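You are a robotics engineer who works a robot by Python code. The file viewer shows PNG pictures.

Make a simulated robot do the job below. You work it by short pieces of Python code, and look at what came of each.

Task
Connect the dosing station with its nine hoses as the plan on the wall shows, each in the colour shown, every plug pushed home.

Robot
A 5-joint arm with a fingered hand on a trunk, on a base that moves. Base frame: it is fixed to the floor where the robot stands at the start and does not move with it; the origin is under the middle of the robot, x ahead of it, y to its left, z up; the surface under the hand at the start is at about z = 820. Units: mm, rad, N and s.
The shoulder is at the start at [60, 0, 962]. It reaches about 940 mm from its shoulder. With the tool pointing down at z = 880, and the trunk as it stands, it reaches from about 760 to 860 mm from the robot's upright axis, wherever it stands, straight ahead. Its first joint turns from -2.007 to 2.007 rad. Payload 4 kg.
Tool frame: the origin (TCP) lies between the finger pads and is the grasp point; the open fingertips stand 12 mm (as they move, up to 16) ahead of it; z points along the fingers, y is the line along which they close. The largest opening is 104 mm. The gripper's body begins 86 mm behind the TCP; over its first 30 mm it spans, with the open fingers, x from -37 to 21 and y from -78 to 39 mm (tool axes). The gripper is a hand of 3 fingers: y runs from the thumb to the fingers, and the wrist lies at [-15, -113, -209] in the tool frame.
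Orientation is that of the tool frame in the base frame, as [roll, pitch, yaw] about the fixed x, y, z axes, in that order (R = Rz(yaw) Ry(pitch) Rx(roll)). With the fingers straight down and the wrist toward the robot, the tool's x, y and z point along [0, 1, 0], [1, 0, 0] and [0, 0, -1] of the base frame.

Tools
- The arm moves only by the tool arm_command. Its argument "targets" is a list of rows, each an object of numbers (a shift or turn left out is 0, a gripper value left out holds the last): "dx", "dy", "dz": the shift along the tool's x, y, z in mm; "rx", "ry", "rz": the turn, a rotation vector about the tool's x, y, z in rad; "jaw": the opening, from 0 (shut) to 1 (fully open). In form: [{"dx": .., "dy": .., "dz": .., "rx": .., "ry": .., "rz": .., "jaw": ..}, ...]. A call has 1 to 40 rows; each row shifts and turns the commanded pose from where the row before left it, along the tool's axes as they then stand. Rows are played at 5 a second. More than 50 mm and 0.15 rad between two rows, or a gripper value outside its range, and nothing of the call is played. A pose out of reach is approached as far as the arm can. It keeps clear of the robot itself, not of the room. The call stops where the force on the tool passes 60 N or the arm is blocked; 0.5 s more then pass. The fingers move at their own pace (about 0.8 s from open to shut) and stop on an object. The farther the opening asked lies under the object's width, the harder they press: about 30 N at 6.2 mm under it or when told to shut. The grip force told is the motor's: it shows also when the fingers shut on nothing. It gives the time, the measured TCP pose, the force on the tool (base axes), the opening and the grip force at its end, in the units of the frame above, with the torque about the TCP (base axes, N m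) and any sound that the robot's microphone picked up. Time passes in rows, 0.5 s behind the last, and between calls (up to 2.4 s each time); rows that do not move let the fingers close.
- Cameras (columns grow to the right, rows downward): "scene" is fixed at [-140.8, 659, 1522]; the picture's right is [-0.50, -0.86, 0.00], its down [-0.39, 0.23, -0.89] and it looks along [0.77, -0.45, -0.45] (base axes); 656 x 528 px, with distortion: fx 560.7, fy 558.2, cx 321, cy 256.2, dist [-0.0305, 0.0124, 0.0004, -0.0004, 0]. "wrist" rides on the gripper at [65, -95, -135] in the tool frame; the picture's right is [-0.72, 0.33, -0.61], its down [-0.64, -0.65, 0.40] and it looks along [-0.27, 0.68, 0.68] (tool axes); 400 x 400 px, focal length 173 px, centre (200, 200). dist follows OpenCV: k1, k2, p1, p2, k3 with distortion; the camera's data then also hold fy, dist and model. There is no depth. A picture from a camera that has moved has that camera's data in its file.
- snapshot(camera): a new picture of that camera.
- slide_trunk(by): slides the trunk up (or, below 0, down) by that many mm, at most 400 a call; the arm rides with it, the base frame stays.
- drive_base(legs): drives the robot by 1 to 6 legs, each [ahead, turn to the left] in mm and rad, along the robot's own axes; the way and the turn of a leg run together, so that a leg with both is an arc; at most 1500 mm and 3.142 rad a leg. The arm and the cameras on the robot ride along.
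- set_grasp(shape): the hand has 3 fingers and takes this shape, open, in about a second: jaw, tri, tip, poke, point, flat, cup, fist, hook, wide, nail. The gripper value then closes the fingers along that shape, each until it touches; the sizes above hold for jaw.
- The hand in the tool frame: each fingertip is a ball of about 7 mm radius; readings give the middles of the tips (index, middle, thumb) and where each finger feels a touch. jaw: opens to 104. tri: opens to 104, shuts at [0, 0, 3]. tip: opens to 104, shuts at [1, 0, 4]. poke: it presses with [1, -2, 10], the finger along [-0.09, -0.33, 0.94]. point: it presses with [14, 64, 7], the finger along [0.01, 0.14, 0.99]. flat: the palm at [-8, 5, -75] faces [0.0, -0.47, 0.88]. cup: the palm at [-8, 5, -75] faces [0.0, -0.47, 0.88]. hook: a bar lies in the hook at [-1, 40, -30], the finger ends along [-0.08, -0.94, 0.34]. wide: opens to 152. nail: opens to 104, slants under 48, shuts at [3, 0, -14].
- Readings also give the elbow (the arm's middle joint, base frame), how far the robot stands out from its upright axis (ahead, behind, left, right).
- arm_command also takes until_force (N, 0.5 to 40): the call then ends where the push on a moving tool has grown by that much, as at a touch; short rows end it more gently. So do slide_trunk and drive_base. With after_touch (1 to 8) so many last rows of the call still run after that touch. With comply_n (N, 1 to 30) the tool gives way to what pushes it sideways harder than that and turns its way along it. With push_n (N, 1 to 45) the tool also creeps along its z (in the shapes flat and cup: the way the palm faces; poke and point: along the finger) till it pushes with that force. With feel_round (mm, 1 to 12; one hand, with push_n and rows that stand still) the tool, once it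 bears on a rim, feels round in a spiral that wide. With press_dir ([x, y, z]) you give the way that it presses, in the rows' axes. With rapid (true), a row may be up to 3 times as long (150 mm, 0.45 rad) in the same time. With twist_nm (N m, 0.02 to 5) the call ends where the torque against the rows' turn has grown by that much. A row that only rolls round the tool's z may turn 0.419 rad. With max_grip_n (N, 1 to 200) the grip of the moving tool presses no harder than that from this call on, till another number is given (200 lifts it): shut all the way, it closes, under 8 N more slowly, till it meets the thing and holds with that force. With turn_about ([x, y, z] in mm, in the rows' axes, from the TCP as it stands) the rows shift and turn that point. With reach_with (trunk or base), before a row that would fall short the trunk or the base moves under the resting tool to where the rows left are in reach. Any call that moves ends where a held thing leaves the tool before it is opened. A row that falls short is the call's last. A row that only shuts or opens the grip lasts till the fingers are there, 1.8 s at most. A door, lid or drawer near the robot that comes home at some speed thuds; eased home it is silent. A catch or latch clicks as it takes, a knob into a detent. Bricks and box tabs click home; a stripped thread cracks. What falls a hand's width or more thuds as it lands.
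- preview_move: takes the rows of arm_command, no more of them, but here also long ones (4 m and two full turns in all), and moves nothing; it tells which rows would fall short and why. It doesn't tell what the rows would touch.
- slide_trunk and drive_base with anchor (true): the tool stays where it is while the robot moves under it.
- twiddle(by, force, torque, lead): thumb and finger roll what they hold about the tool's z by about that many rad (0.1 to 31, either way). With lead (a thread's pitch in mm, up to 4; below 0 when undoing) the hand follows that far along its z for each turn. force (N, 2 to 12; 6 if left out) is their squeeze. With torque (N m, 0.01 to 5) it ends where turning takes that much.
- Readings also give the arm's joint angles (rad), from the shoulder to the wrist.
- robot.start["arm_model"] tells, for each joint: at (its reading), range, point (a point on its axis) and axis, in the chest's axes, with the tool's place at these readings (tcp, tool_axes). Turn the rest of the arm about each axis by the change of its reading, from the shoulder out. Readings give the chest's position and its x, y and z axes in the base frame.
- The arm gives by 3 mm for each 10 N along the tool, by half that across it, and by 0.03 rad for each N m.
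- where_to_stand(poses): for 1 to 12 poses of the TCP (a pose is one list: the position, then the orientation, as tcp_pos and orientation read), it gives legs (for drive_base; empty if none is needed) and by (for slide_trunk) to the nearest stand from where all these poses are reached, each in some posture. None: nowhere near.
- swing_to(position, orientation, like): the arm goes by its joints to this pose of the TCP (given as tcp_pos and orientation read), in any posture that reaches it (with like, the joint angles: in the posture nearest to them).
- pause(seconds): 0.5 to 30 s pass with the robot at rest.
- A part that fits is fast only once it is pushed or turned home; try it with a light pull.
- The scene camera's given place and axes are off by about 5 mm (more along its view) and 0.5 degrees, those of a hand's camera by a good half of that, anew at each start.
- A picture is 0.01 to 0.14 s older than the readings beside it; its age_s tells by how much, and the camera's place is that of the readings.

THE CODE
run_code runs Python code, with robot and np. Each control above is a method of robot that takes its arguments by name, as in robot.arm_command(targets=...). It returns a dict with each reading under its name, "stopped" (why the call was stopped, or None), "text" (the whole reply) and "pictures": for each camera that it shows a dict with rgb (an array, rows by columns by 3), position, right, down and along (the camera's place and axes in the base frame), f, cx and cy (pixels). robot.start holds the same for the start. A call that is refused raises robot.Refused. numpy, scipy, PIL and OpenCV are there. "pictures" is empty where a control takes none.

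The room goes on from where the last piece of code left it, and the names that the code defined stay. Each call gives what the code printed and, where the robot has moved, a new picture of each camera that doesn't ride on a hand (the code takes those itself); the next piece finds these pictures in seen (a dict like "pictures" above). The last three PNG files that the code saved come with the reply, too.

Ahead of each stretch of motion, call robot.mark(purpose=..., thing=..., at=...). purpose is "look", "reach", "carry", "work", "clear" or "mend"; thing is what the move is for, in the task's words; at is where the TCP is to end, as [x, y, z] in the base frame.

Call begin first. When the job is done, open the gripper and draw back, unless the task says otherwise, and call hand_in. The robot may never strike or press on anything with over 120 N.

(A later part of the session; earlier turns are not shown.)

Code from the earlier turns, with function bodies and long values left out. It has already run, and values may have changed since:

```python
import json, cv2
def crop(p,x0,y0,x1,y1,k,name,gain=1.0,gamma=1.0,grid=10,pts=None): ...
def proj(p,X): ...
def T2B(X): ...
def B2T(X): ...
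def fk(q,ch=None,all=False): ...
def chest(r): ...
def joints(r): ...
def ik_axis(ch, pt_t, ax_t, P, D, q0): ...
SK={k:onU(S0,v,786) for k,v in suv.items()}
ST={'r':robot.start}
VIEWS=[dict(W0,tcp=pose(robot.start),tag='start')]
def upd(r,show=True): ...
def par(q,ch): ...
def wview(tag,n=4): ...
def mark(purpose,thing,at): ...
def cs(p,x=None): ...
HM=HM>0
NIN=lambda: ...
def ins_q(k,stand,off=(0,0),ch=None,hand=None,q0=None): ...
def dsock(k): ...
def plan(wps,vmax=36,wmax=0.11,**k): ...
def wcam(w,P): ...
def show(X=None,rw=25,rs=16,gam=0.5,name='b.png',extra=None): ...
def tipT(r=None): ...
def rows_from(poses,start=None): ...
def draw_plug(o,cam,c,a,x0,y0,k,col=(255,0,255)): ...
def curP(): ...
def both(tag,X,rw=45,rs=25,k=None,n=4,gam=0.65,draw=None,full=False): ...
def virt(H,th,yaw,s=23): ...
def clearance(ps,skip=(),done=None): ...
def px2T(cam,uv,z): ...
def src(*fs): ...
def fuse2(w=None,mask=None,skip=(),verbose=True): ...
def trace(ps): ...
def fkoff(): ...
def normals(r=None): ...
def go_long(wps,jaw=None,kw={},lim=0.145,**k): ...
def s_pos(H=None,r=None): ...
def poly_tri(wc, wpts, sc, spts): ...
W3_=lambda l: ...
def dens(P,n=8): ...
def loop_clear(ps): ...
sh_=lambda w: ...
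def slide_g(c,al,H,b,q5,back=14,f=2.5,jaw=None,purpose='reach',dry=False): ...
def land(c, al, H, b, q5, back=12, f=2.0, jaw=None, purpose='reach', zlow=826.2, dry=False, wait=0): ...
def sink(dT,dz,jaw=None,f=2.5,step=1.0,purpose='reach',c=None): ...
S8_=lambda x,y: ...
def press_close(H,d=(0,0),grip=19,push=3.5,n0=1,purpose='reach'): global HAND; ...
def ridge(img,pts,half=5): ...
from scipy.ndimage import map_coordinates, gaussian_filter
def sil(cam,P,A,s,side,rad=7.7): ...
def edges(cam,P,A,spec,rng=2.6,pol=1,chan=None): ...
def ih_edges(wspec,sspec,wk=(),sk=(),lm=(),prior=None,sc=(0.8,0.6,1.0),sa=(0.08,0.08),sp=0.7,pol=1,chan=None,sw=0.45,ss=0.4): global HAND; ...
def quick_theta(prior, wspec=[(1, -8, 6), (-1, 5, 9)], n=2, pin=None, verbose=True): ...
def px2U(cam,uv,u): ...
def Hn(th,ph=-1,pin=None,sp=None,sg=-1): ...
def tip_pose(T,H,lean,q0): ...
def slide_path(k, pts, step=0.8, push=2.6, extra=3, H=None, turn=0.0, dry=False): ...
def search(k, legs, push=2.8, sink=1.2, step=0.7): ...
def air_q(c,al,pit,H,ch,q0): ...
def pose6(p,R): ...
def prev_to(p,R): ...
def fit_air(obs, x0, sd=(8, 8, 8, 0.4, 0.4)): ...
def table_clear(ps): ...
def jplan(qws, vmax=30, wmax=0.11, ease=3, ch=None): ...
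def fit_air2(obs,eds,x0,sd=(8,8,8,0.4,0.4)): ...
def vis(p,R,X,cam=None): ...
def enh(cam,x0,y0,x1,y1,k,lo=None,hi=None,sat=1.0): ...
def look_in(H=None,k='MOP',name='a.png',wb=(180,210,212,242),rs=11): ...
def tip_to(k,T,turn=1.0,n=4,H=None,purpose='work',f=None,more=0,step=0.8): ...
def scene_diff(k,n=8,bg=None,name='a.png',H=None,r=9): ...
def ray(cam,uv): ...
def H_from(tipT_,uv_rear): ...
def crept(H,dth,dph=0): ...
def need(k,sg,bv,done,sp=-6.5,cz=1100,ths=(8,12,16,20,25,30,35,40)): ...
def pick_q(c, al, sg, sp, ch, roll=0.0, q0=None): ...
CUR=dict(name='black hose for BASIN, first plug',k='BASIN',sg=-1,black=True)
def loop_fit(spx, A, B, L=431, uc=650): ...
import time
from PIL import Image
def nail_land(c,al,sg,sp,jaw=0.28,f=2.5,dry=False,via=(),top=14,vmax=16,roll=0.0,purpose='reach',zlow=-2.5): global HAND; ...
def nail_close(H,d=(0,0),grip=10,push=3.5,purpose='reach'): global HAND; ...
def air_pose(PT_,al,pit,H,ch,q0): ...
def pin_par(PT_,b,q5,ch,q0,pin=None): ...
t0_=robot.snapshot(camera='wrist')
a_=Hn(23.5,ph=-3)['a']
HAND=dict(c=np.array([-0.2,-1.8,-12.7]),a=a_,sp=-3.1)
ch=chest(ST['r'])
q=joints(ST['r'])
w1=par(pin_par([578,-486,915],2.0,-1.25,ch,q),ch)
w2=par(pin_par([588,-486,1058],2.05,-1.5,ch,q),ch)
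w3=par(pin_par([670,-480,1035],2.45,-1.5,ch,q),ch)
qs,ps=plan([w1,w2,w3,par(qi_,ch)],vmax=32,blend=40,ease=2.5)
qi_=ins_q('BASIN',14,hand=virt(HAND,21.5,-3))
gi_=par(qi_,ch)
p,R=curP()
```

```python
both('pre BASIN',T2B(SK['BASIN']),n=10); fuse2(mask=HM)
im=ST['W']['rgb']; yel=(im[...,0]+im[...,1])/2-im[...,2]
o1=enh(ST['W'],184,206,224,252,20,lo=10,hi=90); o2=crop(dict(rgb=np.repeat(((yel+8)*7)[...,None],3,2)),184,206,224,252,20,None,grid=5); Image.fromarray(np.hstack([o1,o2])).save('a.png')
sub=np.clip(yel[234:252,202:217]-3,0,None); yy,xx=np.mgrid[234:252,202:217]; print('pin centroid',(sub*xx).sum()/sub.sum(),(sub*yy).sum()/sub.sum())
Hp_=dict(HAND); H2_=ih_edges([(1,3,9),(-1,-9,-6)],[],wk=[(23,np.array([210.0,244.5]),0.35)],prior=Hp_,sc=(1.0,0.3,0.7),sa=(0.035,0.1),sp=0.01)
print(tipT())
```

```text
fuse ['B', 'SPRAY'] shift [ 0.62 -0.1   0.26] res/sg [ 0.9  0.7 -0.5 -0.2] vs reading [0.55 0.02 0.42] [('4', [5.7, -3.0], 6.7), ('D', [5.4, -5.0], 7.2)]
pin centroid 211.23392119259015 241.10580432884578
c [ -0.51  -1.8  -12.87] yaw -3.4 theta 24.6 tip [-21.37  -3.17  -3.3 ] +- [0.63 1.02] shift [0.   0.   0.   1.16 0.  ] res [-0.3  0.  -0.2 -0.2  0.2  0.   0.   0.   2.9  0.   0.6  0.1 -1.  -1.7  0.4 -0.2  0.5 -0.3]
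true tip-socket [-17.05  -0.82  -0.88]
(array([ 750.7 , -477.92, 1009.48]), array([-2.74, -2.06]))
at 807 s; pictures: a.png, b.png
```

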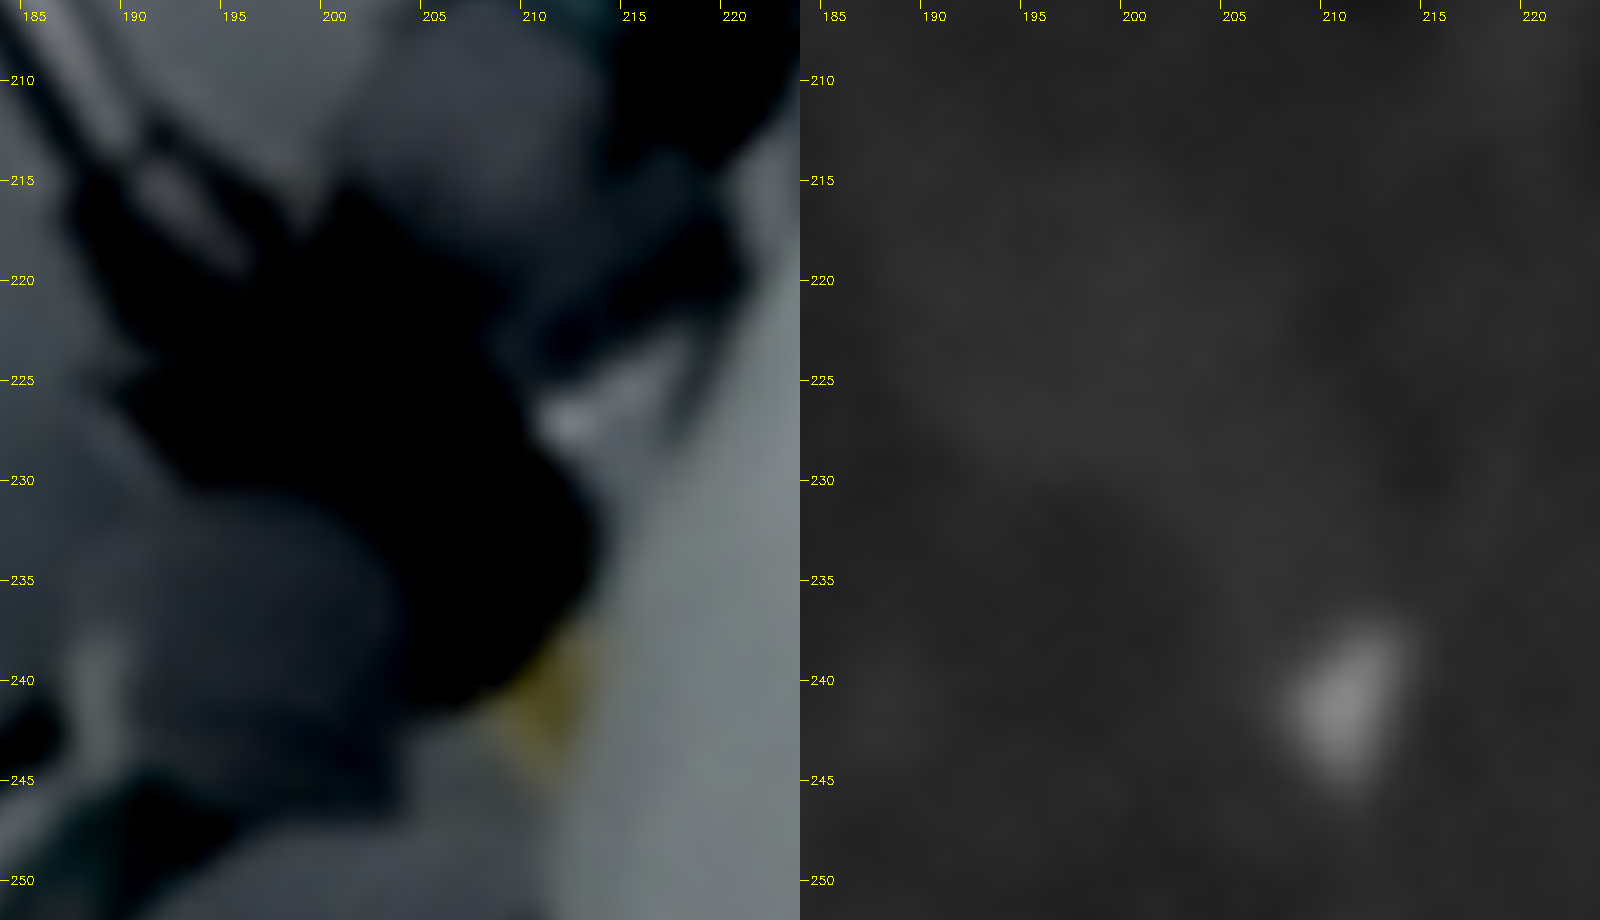

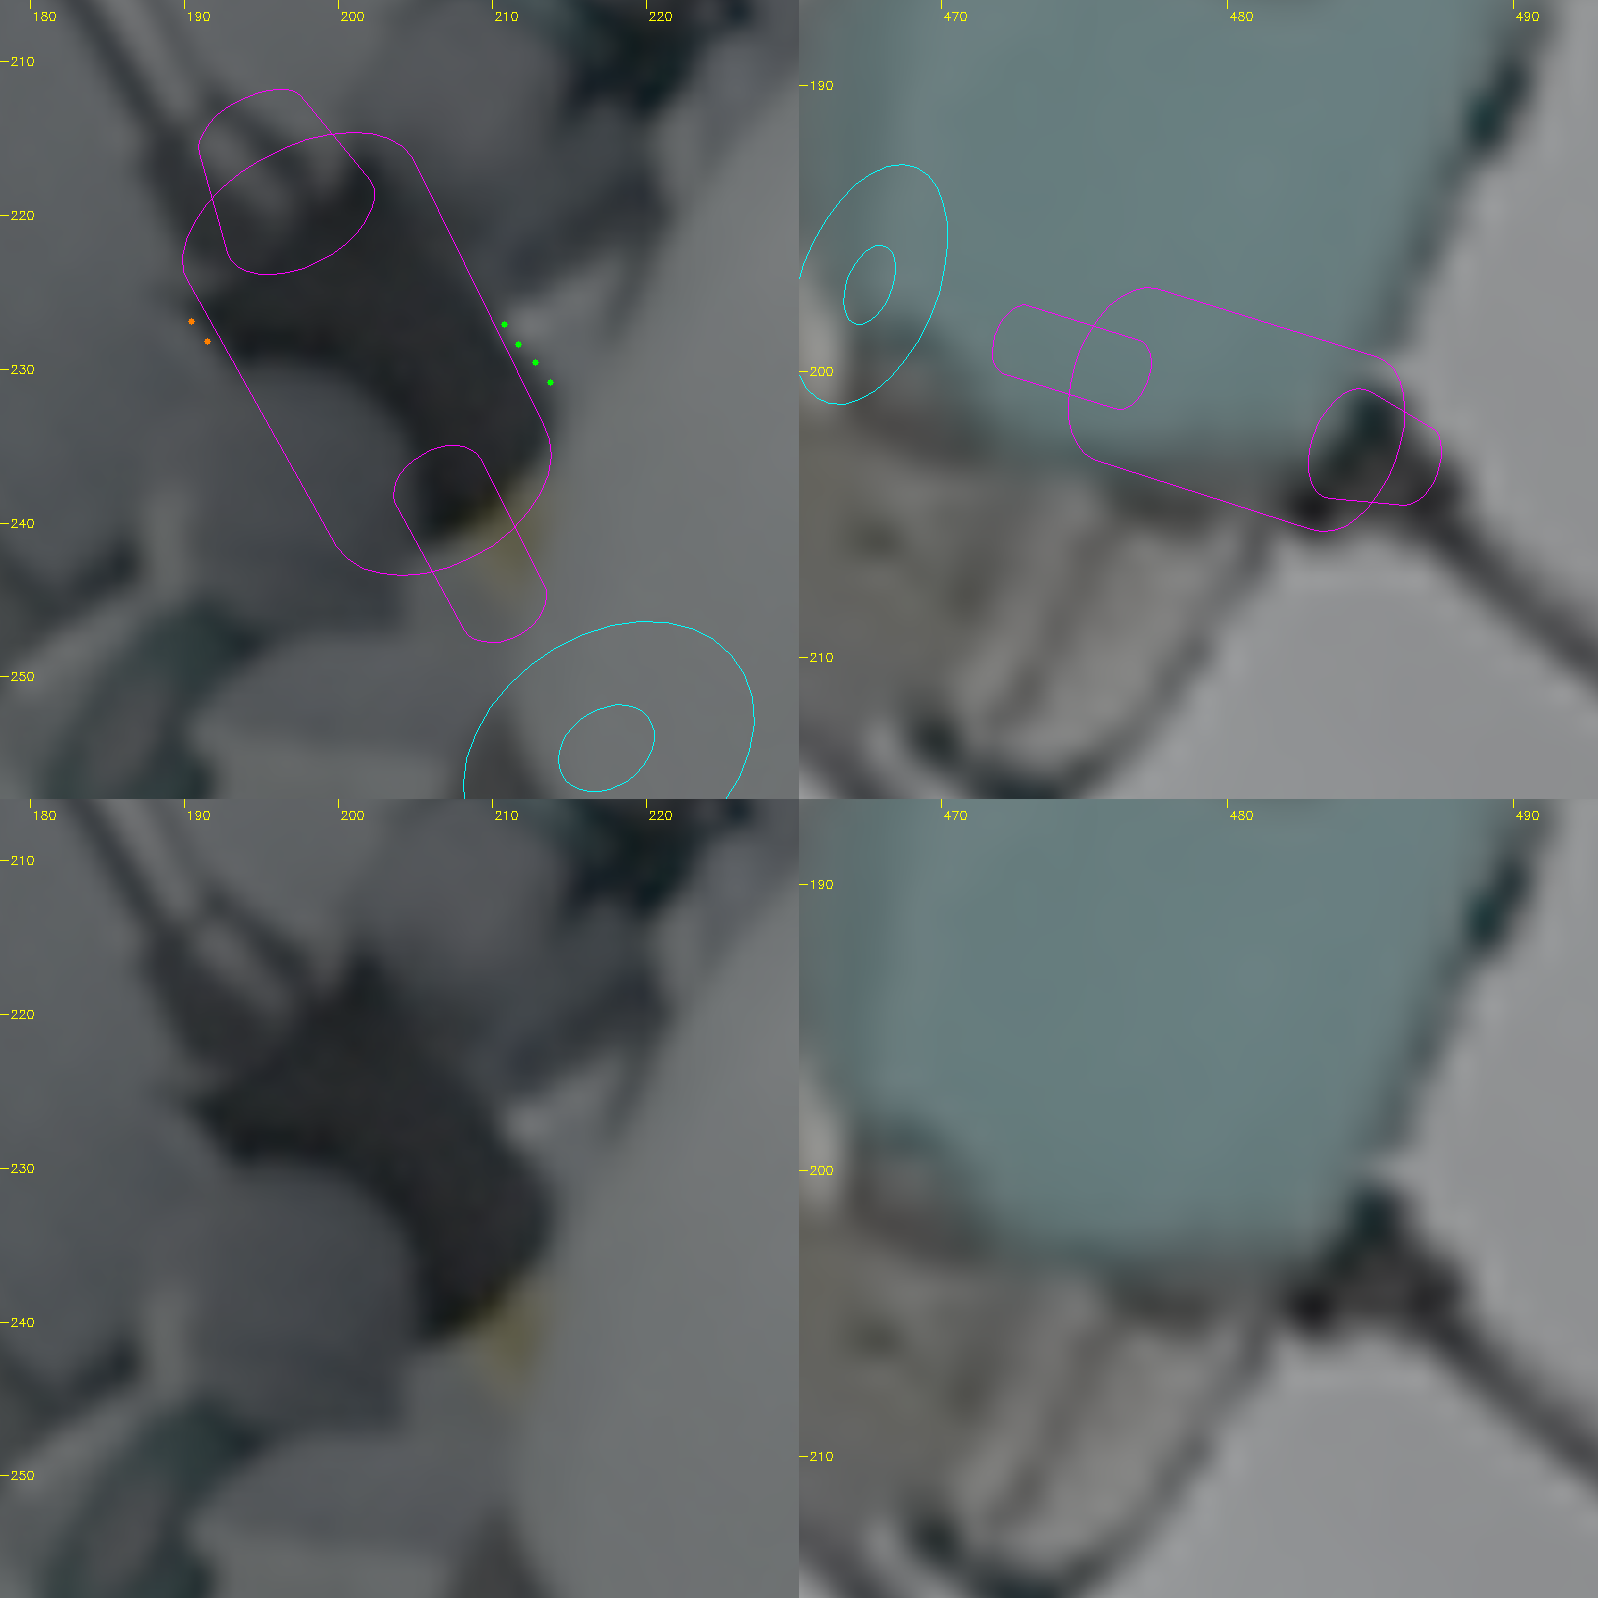

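```python
def th_scan(w,P,pin,sp,ph,sg=-1,ths=np.arange(-15,45,1.0),spec=None,chan=None,pol=1,dzs=(-1,-0.5,0,0.5,1),verbose=True):
    cam=wcam(w,P); p0,R=P; g=cam['rgb'].astype(float); g=np.log(g.mean(2)+12) if chan is None else g@np.array(chan); g=cv2.GaussianBlur(g,(0,0),0.5)
    spec=spec or [(1,np.arange(0,10.1,1.0),7.6),(-1,np.arange(-10,-5.9,1.0),7.6),(1,np.arange(-17.5,-13.9,1.0),None),(-1,np.arange(-17.5,-12.9,1.0),None)]
    best=[]
    for th in ths:
        sc=[]
        for dz in dzs:
            H=Hn(th,ph=ph,pin=pin+np.array([0,0,dz]),sp=sp,sg=sg); Pc,A=p0+R@H['c'],R@H['a']; tot=0
            for side,ss,rad in spec:
                rr=np.full(len(ss),rad) if rad else np.interp(ss,[-18.5,-11],[4.2,5.6]); X=Pc+ss[:,None]*A; n=np.cross(A,X-cam['position']); n/=np.linalg.norm(n,axis=1)[:,None]
                a=proj(cam,X+side*n*(rr+1.0)[:,None]); b=proj(cam,X+side*n*(rr-1.0)[:,None]); d=pol*(map_coordinates(g,a[:,::-1].T,order=1)-map_coordinates(g,b[:,::-1].T,order=1)); tot+=np.tanh(d/0.6).sum()
            sc.append(tot-0.4*dz*dz)
        i=int(np.argmax(sc)); best.append((sc[i],dzs[i]))
    b=np.array(best); i=int(b[:,0].argmax()); wv=np.clip(b[:,0]-(b[i,0]-1.0),0,None); th=(wv*ths).sum()/wv.sum(); dz=(wv*b[:,1]).sum()/wv.sum()
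    if verbose: print('theta',round(th,1),'dz',round(dz,2),'score',round(b[i,0],1))
    return Hn(th,ph=ph,pin=pin+np.array([0,0,dz]),sp=sp,sg=sg),th
PINc_=np.array([2.5,-1.6,-14.0])
for w in VIEWS[-6:]:
    print(w['tag'],w['read']['t'],end=' '); Hq_,th_=th_scan(w,w['tcp'],PINc_,-3.1,-2.5)
HAND=Hq_; p,R=curP(); show(p+R@(HAND['c']+4*HAND['a']),rw=26,rs=16,gam=0.5,extra=dsock('BASIN')); print(B2T(p+R@(HAND['c']+23*HAND['a']))-SK['BASIN'])
for th_ in (8,12,16,20):
    print(th_,[clearance([fk(ins_q('BASIN',s,hand=Hn(th_,ph=-2.5,pin=PINc_,sp=-3.1)),ch)]) for s in (-3,-6,-9)])
```

```text
q 791.1 theta 27.5 dz 0.5 score 16.9
dragged 797.8 theta 21.3 dz 0.5 score 20.8
q 797.8 theta 21.4 dz 0.5 score 20.7
dragged 797.8 theta 21.3 dz 0.5 score 20.7
pre BASIN 802.2 theta 23.0 dz 0.0 score 16.0
pre BASIN 802.2 theta 12.4 dz 0.47 score 16.6
[-17.27   2.82   2.42]
8 [{'disp': (5.4, 7), 'plug MOP': (10.9, 7)}, {'disp': (2.4, 7), 'plug MOP': (10.9, 7)}, {'disp': (-0.6, 7), 'plug MOP': (10.9, 7)}]
12 [{'disp': (8.3, 3), 'plug MOP': (9.9, 7)}, {'disp': (5.3, 3), 'plug MOP': (9.9, 7)}, {'disp': (2.3, 3), 'plug MOP': (10.0, 7)}]
16 [{'disp': (10.2, 3), 'plug MOP': (8.9, 7)}, {'disp': (7.2, 3), 'plug MOP': (8.7, 7)}, {'disp': (4.2, 3), 'plug MOP': (8.7, 7)}]
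20 [{'disp': (12.1, 3), 'plug MOP': (8.5, 7)}, {'disp': (9.1, 3), 'plug MOP': (7.7, 7)}, {'disp': (6.1, 3), 'plug MOP': (7.3, 7)}]
at 807 s; pictures: b.png
```

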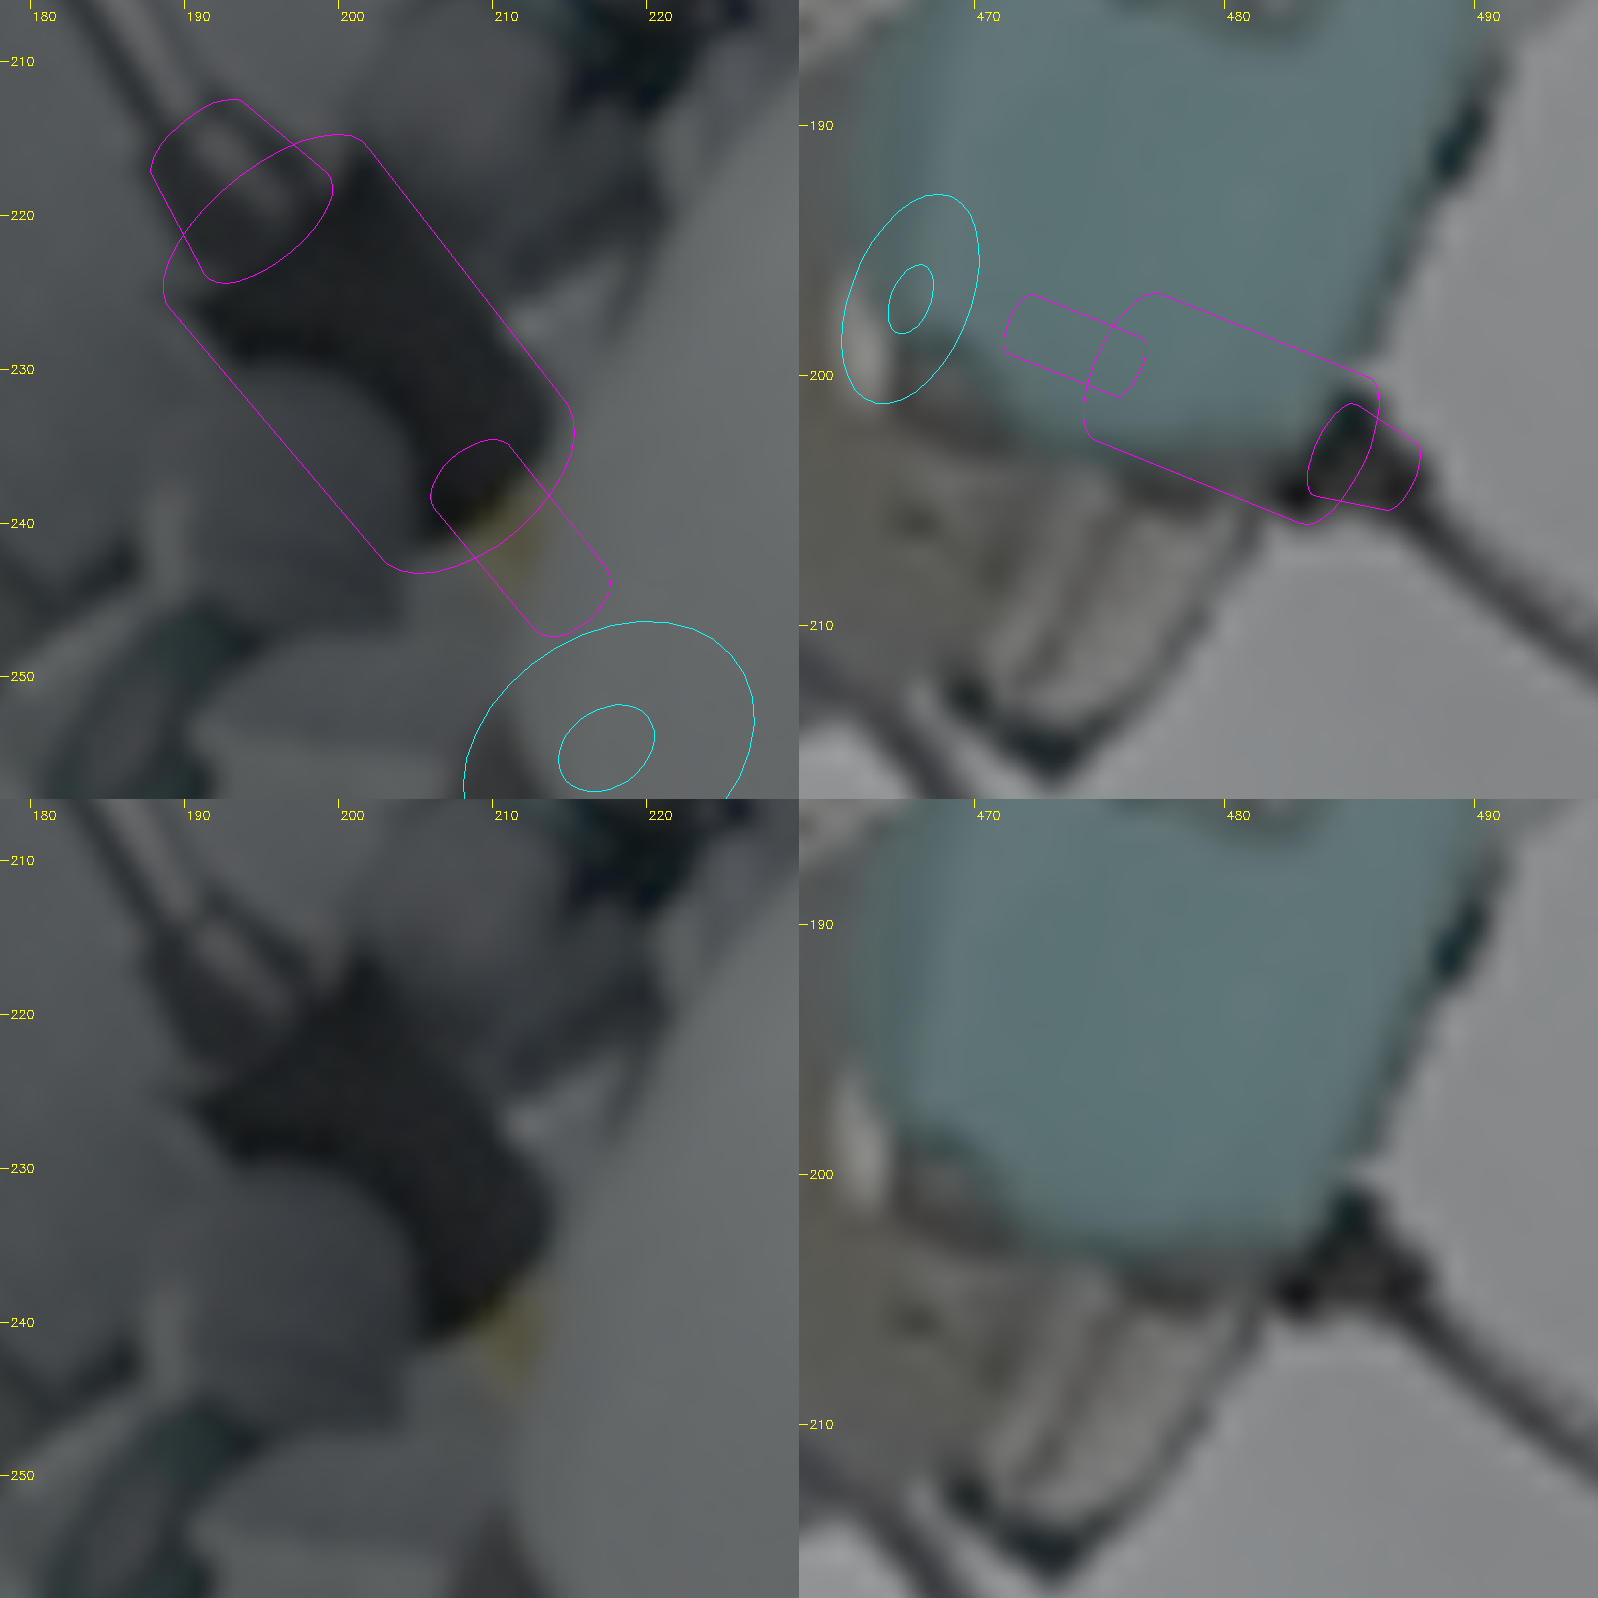

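```python
print(t0_['text'],t0_['taken'],{k:v for k,v in t0_['pictures']['wrist'].items() if k!='rgb'})
t1=time.time(); th_scan(ST['W'],ST['W']['tcp'],PINc_,-3.1,-2.5,ths=np.arange(-8,16,1.5),dzs=(0.4,)); print(time.time()-t1)
def aim_rows(k,pin,sp,ph,sg,th0,rate,thv,u1=-3.2,u2=6.0,n1=4,slow=1.0,lat=0.6,off=(0,0),P=None):
    # rows that bring the pin's tip to the hole while the plug hinges at 'rate' deg/s; the hand ends as for lean thv
    ch=chest(ST['r']); q=joints(ST['r']); pf,Rf=fk(q,ch); p,R=P or curP(); o=p-pf; ps=[]
    H0=Hn(th0,ph=ph,pin=pin,sp=sp,sg=sg); t0=B2T(p+R@(H0['c']+23*H0['a']))-SK[k]; av=Hn(thv,ph=ph,pin=pin,sp=sp,sg=sg)['a']; D=Rf@av; dD=NIN()-R@av
    w=np.minimum(1,np.minimum(np.arange(n1)+0.8,n1-np.arange(n1)-0.3)); fs=np.cumsum(w)/w.sum(); T1=np.array([u1,*off])
    L=[(f,t0+(T1-t0)*min(1,f*1.15)*np.array([0,1,1])+(T1-t0)*f*np.array([1,0,0])) for f in fs]+[(1,T1+[s,0,0]) for s in np.arange(slow,u2-u1+1e-6,slow)]; tc=None
    for i,(f,T) in enumerate(L):
        t=lat+0.2*(i+1)+0.25
        if T[0]>0.5: tc=tc or t; t=tc
        H=Hn(th0+rate*t,ph=ph,pin=pin,sp=sp,sg=sg); pt=H['c']+23*H['a']; Di=D+dD*f; Di/=np.linalg.norm(Di)
        q,e=ik_axis(ch,pt,av,T2B(SK[k]+T)-(p+R@pt-pf-Rf@pt),Di,q); assert e<0.05; ps.append(fk(q,ch))
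    return rows_from(ps,start=(pf,Rf)),ps,H
t1=time.time(); rows,ps,H_=aim_rows('BASIN',PINc_+[0,0,0.4],-3.1,-2.5,-1,7,-2.2,13); print(time.time()-t1,len(rows),clearance(ps[-1:]),np.array([[r_[k] for k in('dx','dy','dz','rx','ry','rz')] for r_ in rows]))
```

```text
taken  {'position': array([ 497.5, -322.4,  891.1]), 'right': array([ 0.12, -0.1 ,  0.99]), 'down': array([-0.29, -0.96, -0.06]), 'along': array([ 0.95, -0.28, -0.14]), 'f': 173.0, 'cx': 200.0, 'cy': 200.0, 'age_s': 0.025}
theta 12.2 dz 0.4 score 16.6
0.04157543182373047
0.12074017524719238 13 {'disp': (2.9, 3), 'plug MOP': (8.1, 7)} [[-2.05 -0.02  2.94 -0.01  0.03  0.01]
 [-2.79 -0.05  2.46 -0.01  0.04  0.01]
 [-2.92 -0.07  2.32 -0.01  0.04  0.01]
 [-2.36  0.04  0.69 -0.01  0.03  0.01]
 [-0.96 -0.04  0.42 -0.   -0.    0.  ]
 [-0.96 -0.04  0.42 -0.   -0.    0.  ]
 [-0.97 -0.04  0.42 -0.   -0.    0.  ]
 [-0.97 -0.04  0.42 -0.   -0.    0.  ]
 [-0.97 -0.04  0.22 -0.   -0.    0.  ]
 [-0.97 -0.04  0.22 -0.   -0.    0.  ]
 [-0.97 -0.04  0.22 -0.   -0.    0.  ]
 [-0.97 -0.04  0.22 -0.   -0.    0.  ]
 [-0.97 -0.04  0.22 -0.   -0.    0.  ]]
at 807 s; pictures: none, as the robot has not moved
```

```python
Pfix_=curP()
w=wview('q',2); Hq_,th_=th_scan(w,Pfix_,PINc_,-3.1,-2.5,ths=np.arange(-10,16,1.0),dzs=(0.4,))
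rows,ps,H_=aim_rows('BASIN',PINc_+[0,0,0.4],-3.1,-2.5,-1,th_,-2.0,max(th_+2,12.0),P=Pfix_)
mark('work','push the plug into BASIN',ps[-1][0]); r=upd(robot.arm_command(targets=rows,until_force=2.3)); normals()
both('at BASIN',T2B(SK['BASIN']),n=3); fuse2(mask=HM); print('lead theta',np.degrees(np.arcsin(H_['a'][2]))); HAND,th_=th_scan(ST['W'],curP(),PINc_,-3.1,-2.5,ths=np.arange(-15,25,1.0))
p,R=curP(); print('true tip',B2T(p+R@(HAND['c']+23*HAND['a']))-SK['BASIN'],tipT()[1]); show(p+R@(HAND['c']+4*HAND['a']),rw=26,rs=16,gam=0.5,extra=dsock('BASIN'))
```

```text
theta 6.3 dz 0.4 score 16.3
t 812.4 stop stopped in row 12: the force on the tool changed by as much as was asked; the commanded pose now lies on the row's line, as far along as the tool got tcpT [ 745.99 -486.25  996.  ] F_T [-1.6  -0.56 -0.1 ] Tq [ 0.01 -0.05 -0.01] w 9.9 gf 10.9 tips [[2.8, 11.2, -13.8], [-9.2, -3.1, -58.7], [3.4, -14.0, -15.7]] q [ 1.79  1.03  1.09  0.87 -1.94] base [ 103.88 -376.12] 90.7 cz 1239.5 {'touch': [[3.3, 7.7, -14.6], None, [1.8, -8.5, -15.9]], "joints allow a turn about the tool's z of": [0.0, 0.0], 'stopped in row 12': "the force on the tool changed by as much as was asked; the commanded pose now lies on the row's line, as far along as the tool got"}
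normals [[0.5, -3.5, -0.8], None, [-1.6, 5.5, -0.2]]
fuse ['WATER', 'B', 'SPRAY', 'FOAM', '4', 'D'] shift [ 0.29 -0.13 -0.15] res/sg [ 0.6  0.1  1.   0.3 -0.6  0.4 -0.3 -0.6 -0.8 -0.1  0.3  0.4] vs reading [ 1.03  0.09 -0.64] [('4', [3.1, -1.6], 8.6), ('D', [4.2, -3.6], 8.6)]
lead theta 1.3910351859690084
theta 6.4 dz -0.5 score 16.9
true tip [ 2.86 -0.41 -1.38] [3.25 4.49]
at 812 s; pictures: scene, b.png
```

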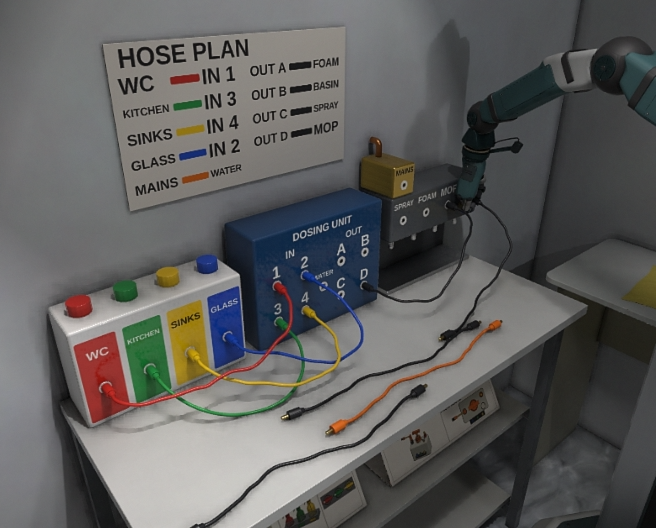

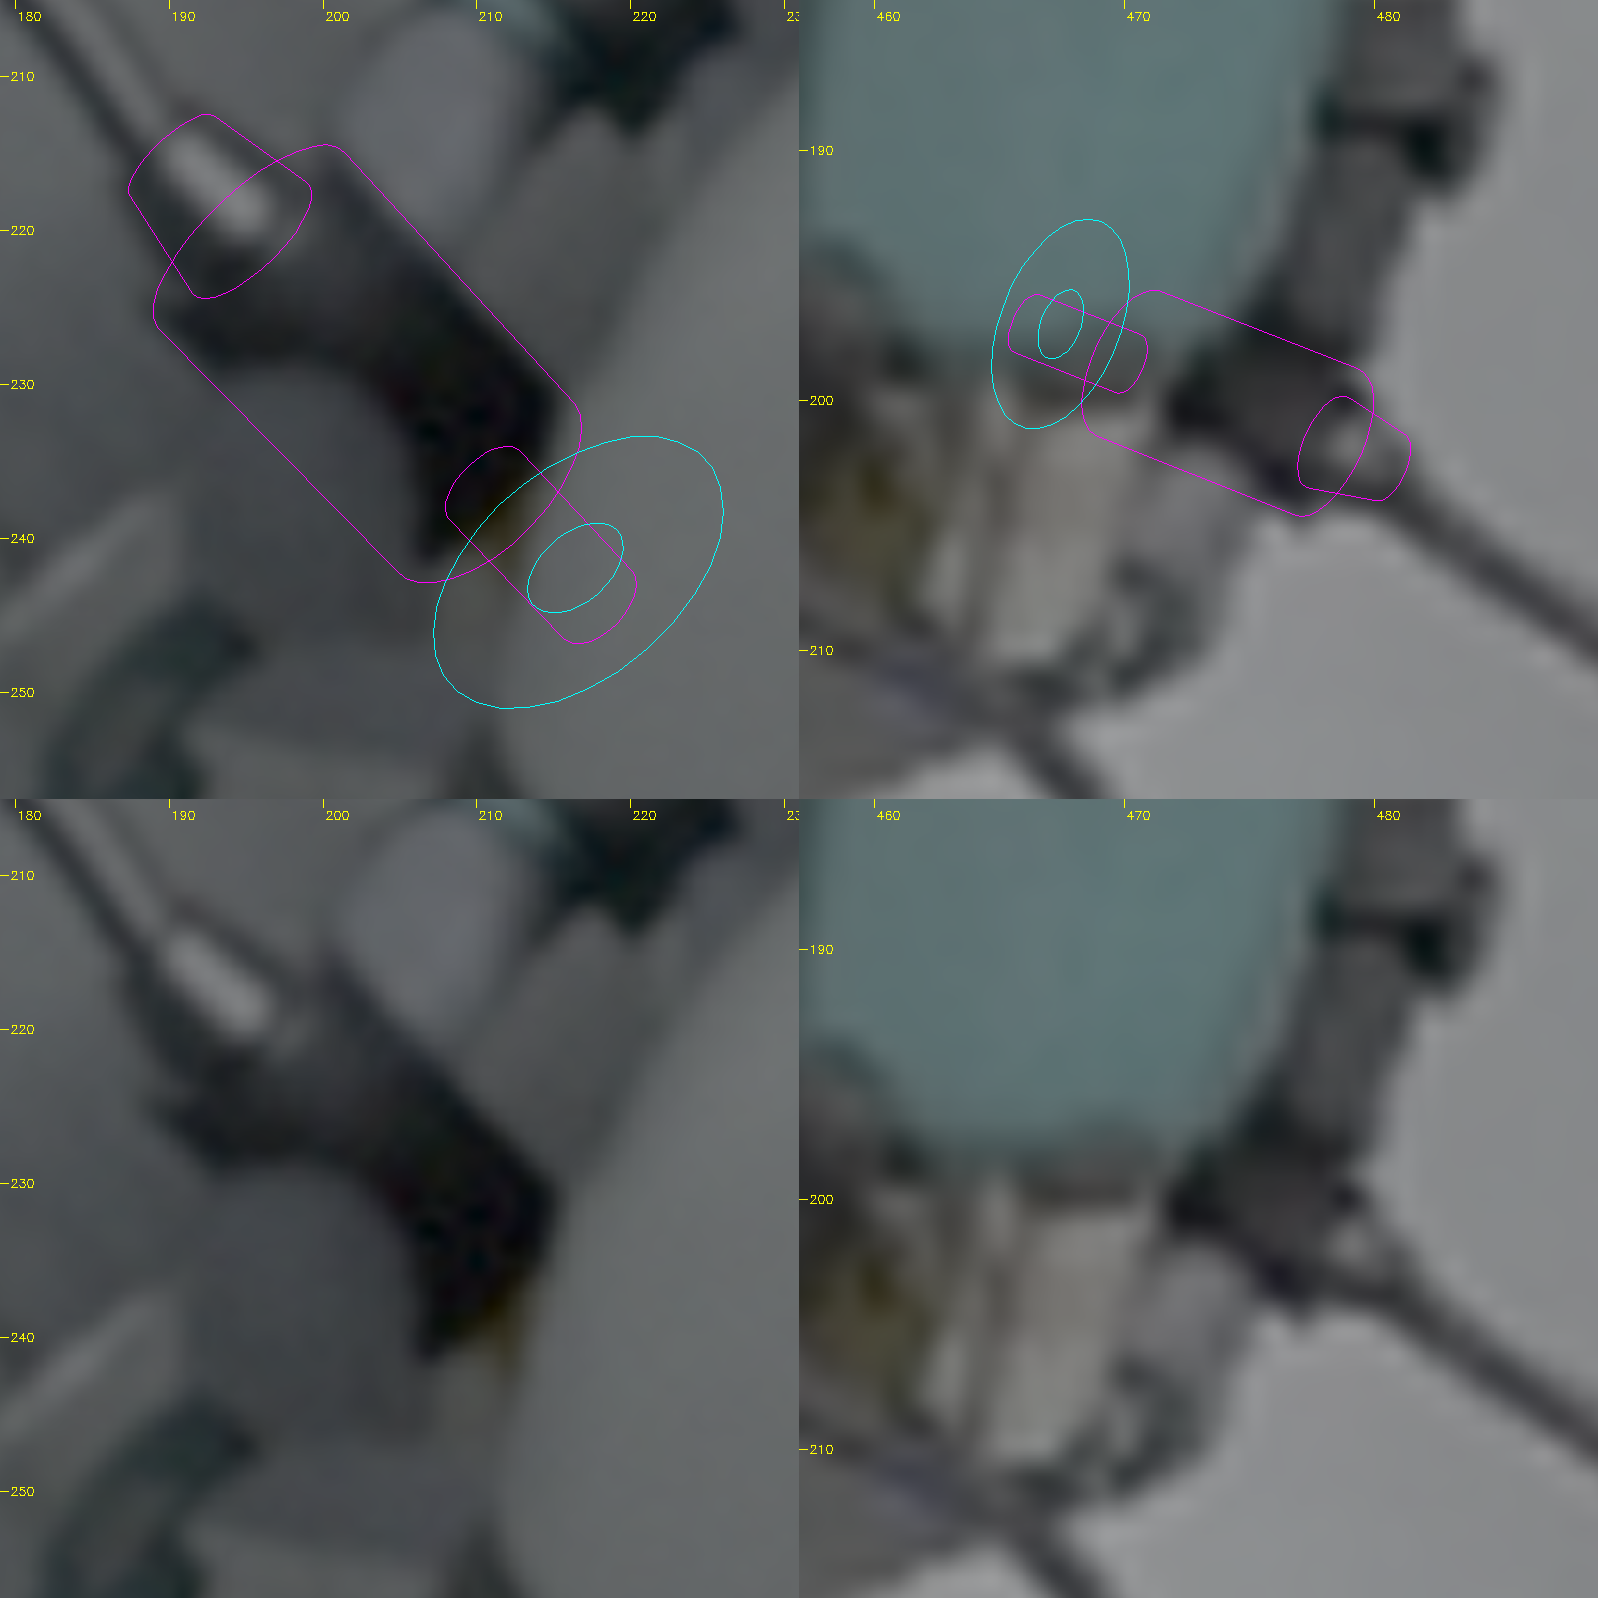

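```python
def hinge_in(k,thv,pin,sp,ph=-1.5,push=4.5,n=5,extra=2,off=(0,0),frac=1.0,grip=None,look=True,sg=-1,dry=False):
    global HAND
    H=Hn(thv,ph=ph,pin=pin,sp=sp,sg=sg); p,R=curP(); o=(-(B2T(p+R@pin)-SK[k])+[0,*off])*[0,1,1]*frac; print('pinch',B2T(p+R@pin)-SK[k],'shift',o)
    ch=chest(ST['r']); q=joints(ST['r']); pf,Rf=fk(q,ch); P=pf+Rf@pin; D=Rf@H['a']; dD=NIN()-R@H['a']; ps=[]
    for i in range(n):
        fr=(i+1)/n; Di=D+dD*fr; Di/=np.linalg.norm(Di); q,e=ik_axis(ch,pin,H['a'],P+T2B(o*min(1,fr*1.6)),Di,q); assert e<0.05; ps.append(fk(q,ch))
    rows=rows_from(ps,start=(pf,Rf)); print(q.round(2),max(np.linalg.norm([r['rx'],r['ry'],r['rz']]) for r in rows).round(3),clearance([(ps[-1][0]+NIN()*4,ps[-1][1])]))
    if dry: return
    d=Rf.T@NIN()+ps[-1][1].T@NIN(); d/=np.linalg.norm(d)
    mark('work','push the plug into '+k,ps[-1][0]+NIN()*4); kw={} if grip is None else dict(max_grip_n=grip)
    r=upd(robot.arm_command(targets=rows+[{}]*extra,push_n=push,press_dir=[float(x) for x in d],**kw)); HAND=H; normals(); print('HEARD',r.get('heard'))
    if look: see(k,pin,sp,ph,sg)
    return r
def see(k,pin,sp,ph,sg=-1,n=4,**kw):
    global HAND
    both('at '+k,T2B(SK[k]),n=n); fuse2(mask=HM); th0=np.degrees(np.arcsin(HAND['a'][2])); HAND,th=th_scan(ST['W'],curP(),pin,sp,ph,sg=sg,ths=np.arange(th0-20,th0+20,1.0),**kw)
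    p,R=curP(); print('true tip',B2T(p+R@(HAND['c']+23*HAND['a']))-SK[k],'dir',tipT()[1],'pinch',B2T(p+R@pin)-SK[k]); show(p+R@(HAND['c']+4*HAND['a']),rw=26,rs=16,gam=0.5,extra=dsock(k))
PINc_=np.array([2.7,-1.7,-14.4])
r=hinge_in('BASIN',17,PINc_,-3.1,ph=-2,push=4.5,n=5)
```

```text
pinch [-23.29  -2.05  -3.46] shift [0.   2.05 3.46]
[ 1.79  0.97  1.21  0.75 -1.98] 0.018 {'disp': (2.7, 3), 'plug MOP': (9.5, 7)}
t 813.9 stop None tcpT [ 749.08 -484.6   999.2 ] F_T [-4.4  -0.94 -3.7 ] Tq [-0.01 -0.03  0.02] w 8.8 gf 15.9 tips [[3.4, 10.8, -13.1], [-9.2, -3.1, -58.7], [3.4, -14.0, -15.7]] q [ 1.79  0.98  1.19  0.76 -1.98] base [ 103.88 -376.12] 90.7 cz 1239.5 {'mean force': [-4.38, -1.36, -4.21], 'touch': [[2.4, 7.5, -11.8], None, [1.8, -9.0, -13.9]], "joints allow a turn about the tool's z of": [0.0, 0.0]}
normals [[-1.0, -3.3, 1.3], None, [-1.6, 5.0, 1.8]]
HEARD None
fuse ['WATER', 'B', 'C', 'SPRAY', 'FOAM', '4', 'D'] shift [ 0.48 -0.16 -0.48] res/sg [ 1.7 -0.5 -0.3  0.6 -0.2  0.7 -0.7  0.3  0.3 -0.7 -0.6 -0.3  0.3  0.4] vs reading [ 0.16  0.02 -0.61] [('4', [3.3, -0.7], 7.5), ('D', [4.3, -2.8], 8.6)]
theta 16.6 dz 0.0 score 15.8
true tip [ 3.93 -0.54 -0.76] dir [-0.    0.07] pinch [-22.17  -0.53  -0.79]
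at 814 s; pictures: scene, b.png
```

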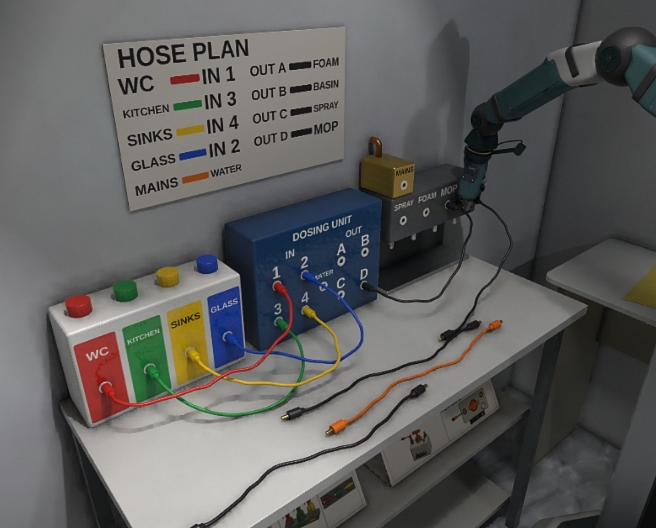

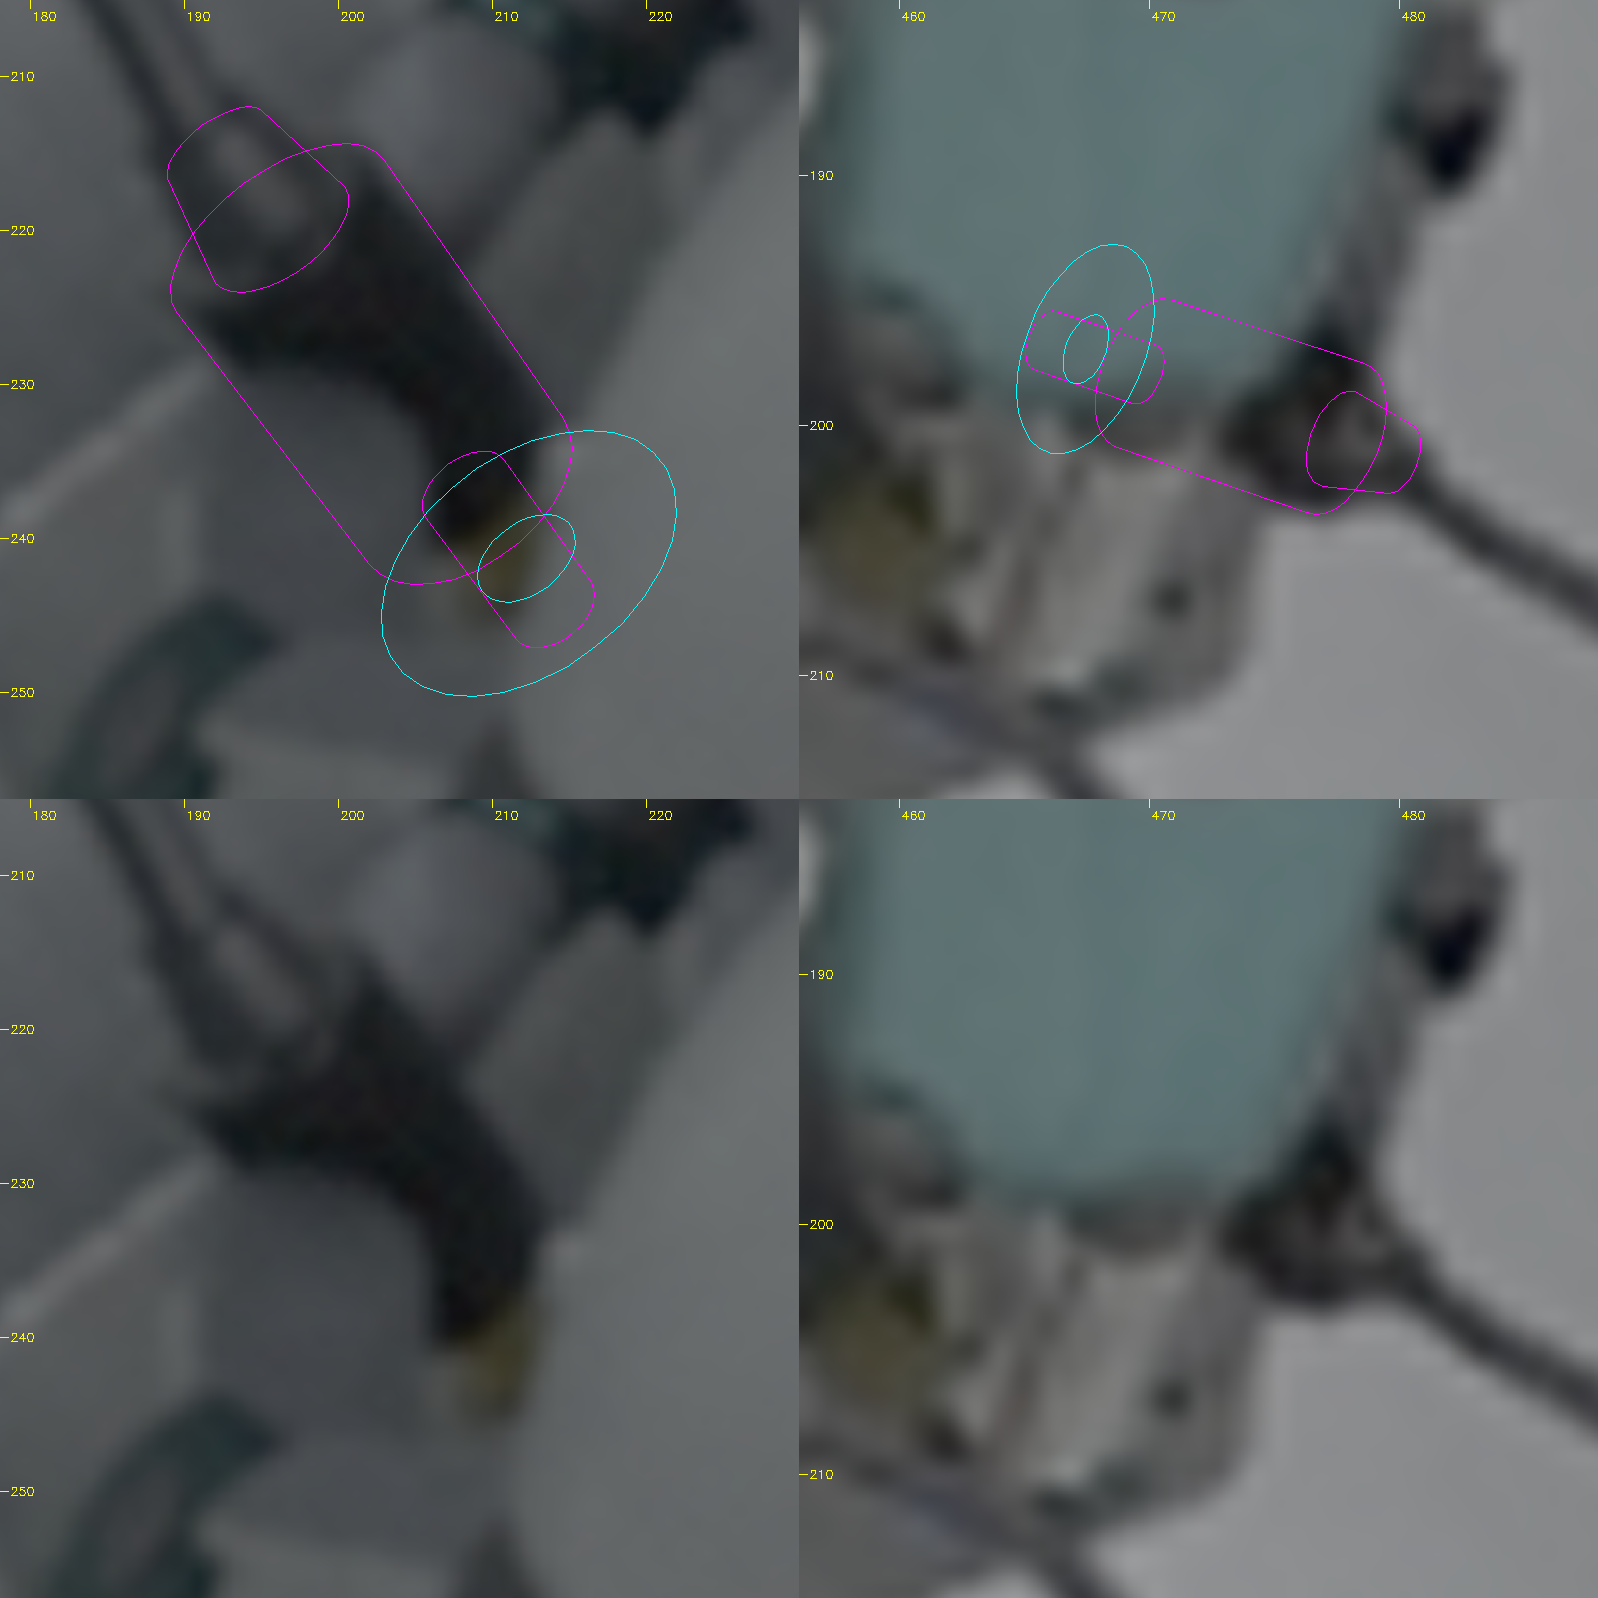

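```python
r=hinge_in('BASIN',24,PINc_,-2.5,ph=-2,push=6,n=4,off=(-1.1,-2.5))
```

```text
pinch [-22.17  -0.53  -0.79] shift [ 0.   -0.57 -1.71]
[ 1.79  0.92  1.33  0.58 -2.07] 0.033 {'disp': (5.0, 3), 'plug MOP': (4.9, 7)}
t 815.4 stop None tcpT [ 753.5 -486.1  998.2] F_T [-4.84 -0.57 -2.9 ] Tq [-0.02  0.05  0.01] w 8.8 gf 15.7 tips [[3.4, 10.8, -13.1], [-9.2, -3.1, -58.7], [3.4, -14.0, -15.7]] q [ 1.79  0.93  1.32  0.58 -2.06] base [ 103.88 -376.12] 90.7 cz 1239.5 {'mean force': [-4.12, -2.2, -3.89], 'touch': [[2.1, 6.9, -12.3], None, [2.4, -8.7, -12.9]], "joints allow a turn about the tool's z of": [0.0, 0.0]}
normals [[-1.3, -3.9, 0.8], None, [-1.0, 5.3, 2.8]]
HEARD None
fuse ['C', 'SPRAY', 'FOAM', 'D'] shift [ 0.24  0.33 -0.06] res/sg [ 0.6  0.3 -0.9  0.3  0.5 -0.5  0.4  0.2] vs reading [-0.23  1.2  -0.28] [('D', [1.8, -2.0], 8.4)]
theta 20.8 dz 0.19 score 15.4
true tip [ 5.84 -0.38 -1.48] dir [1.58 2.51] pinch [-19.7   -0.97  -2.47]
at 815 s; pictures: scene, b.png
```

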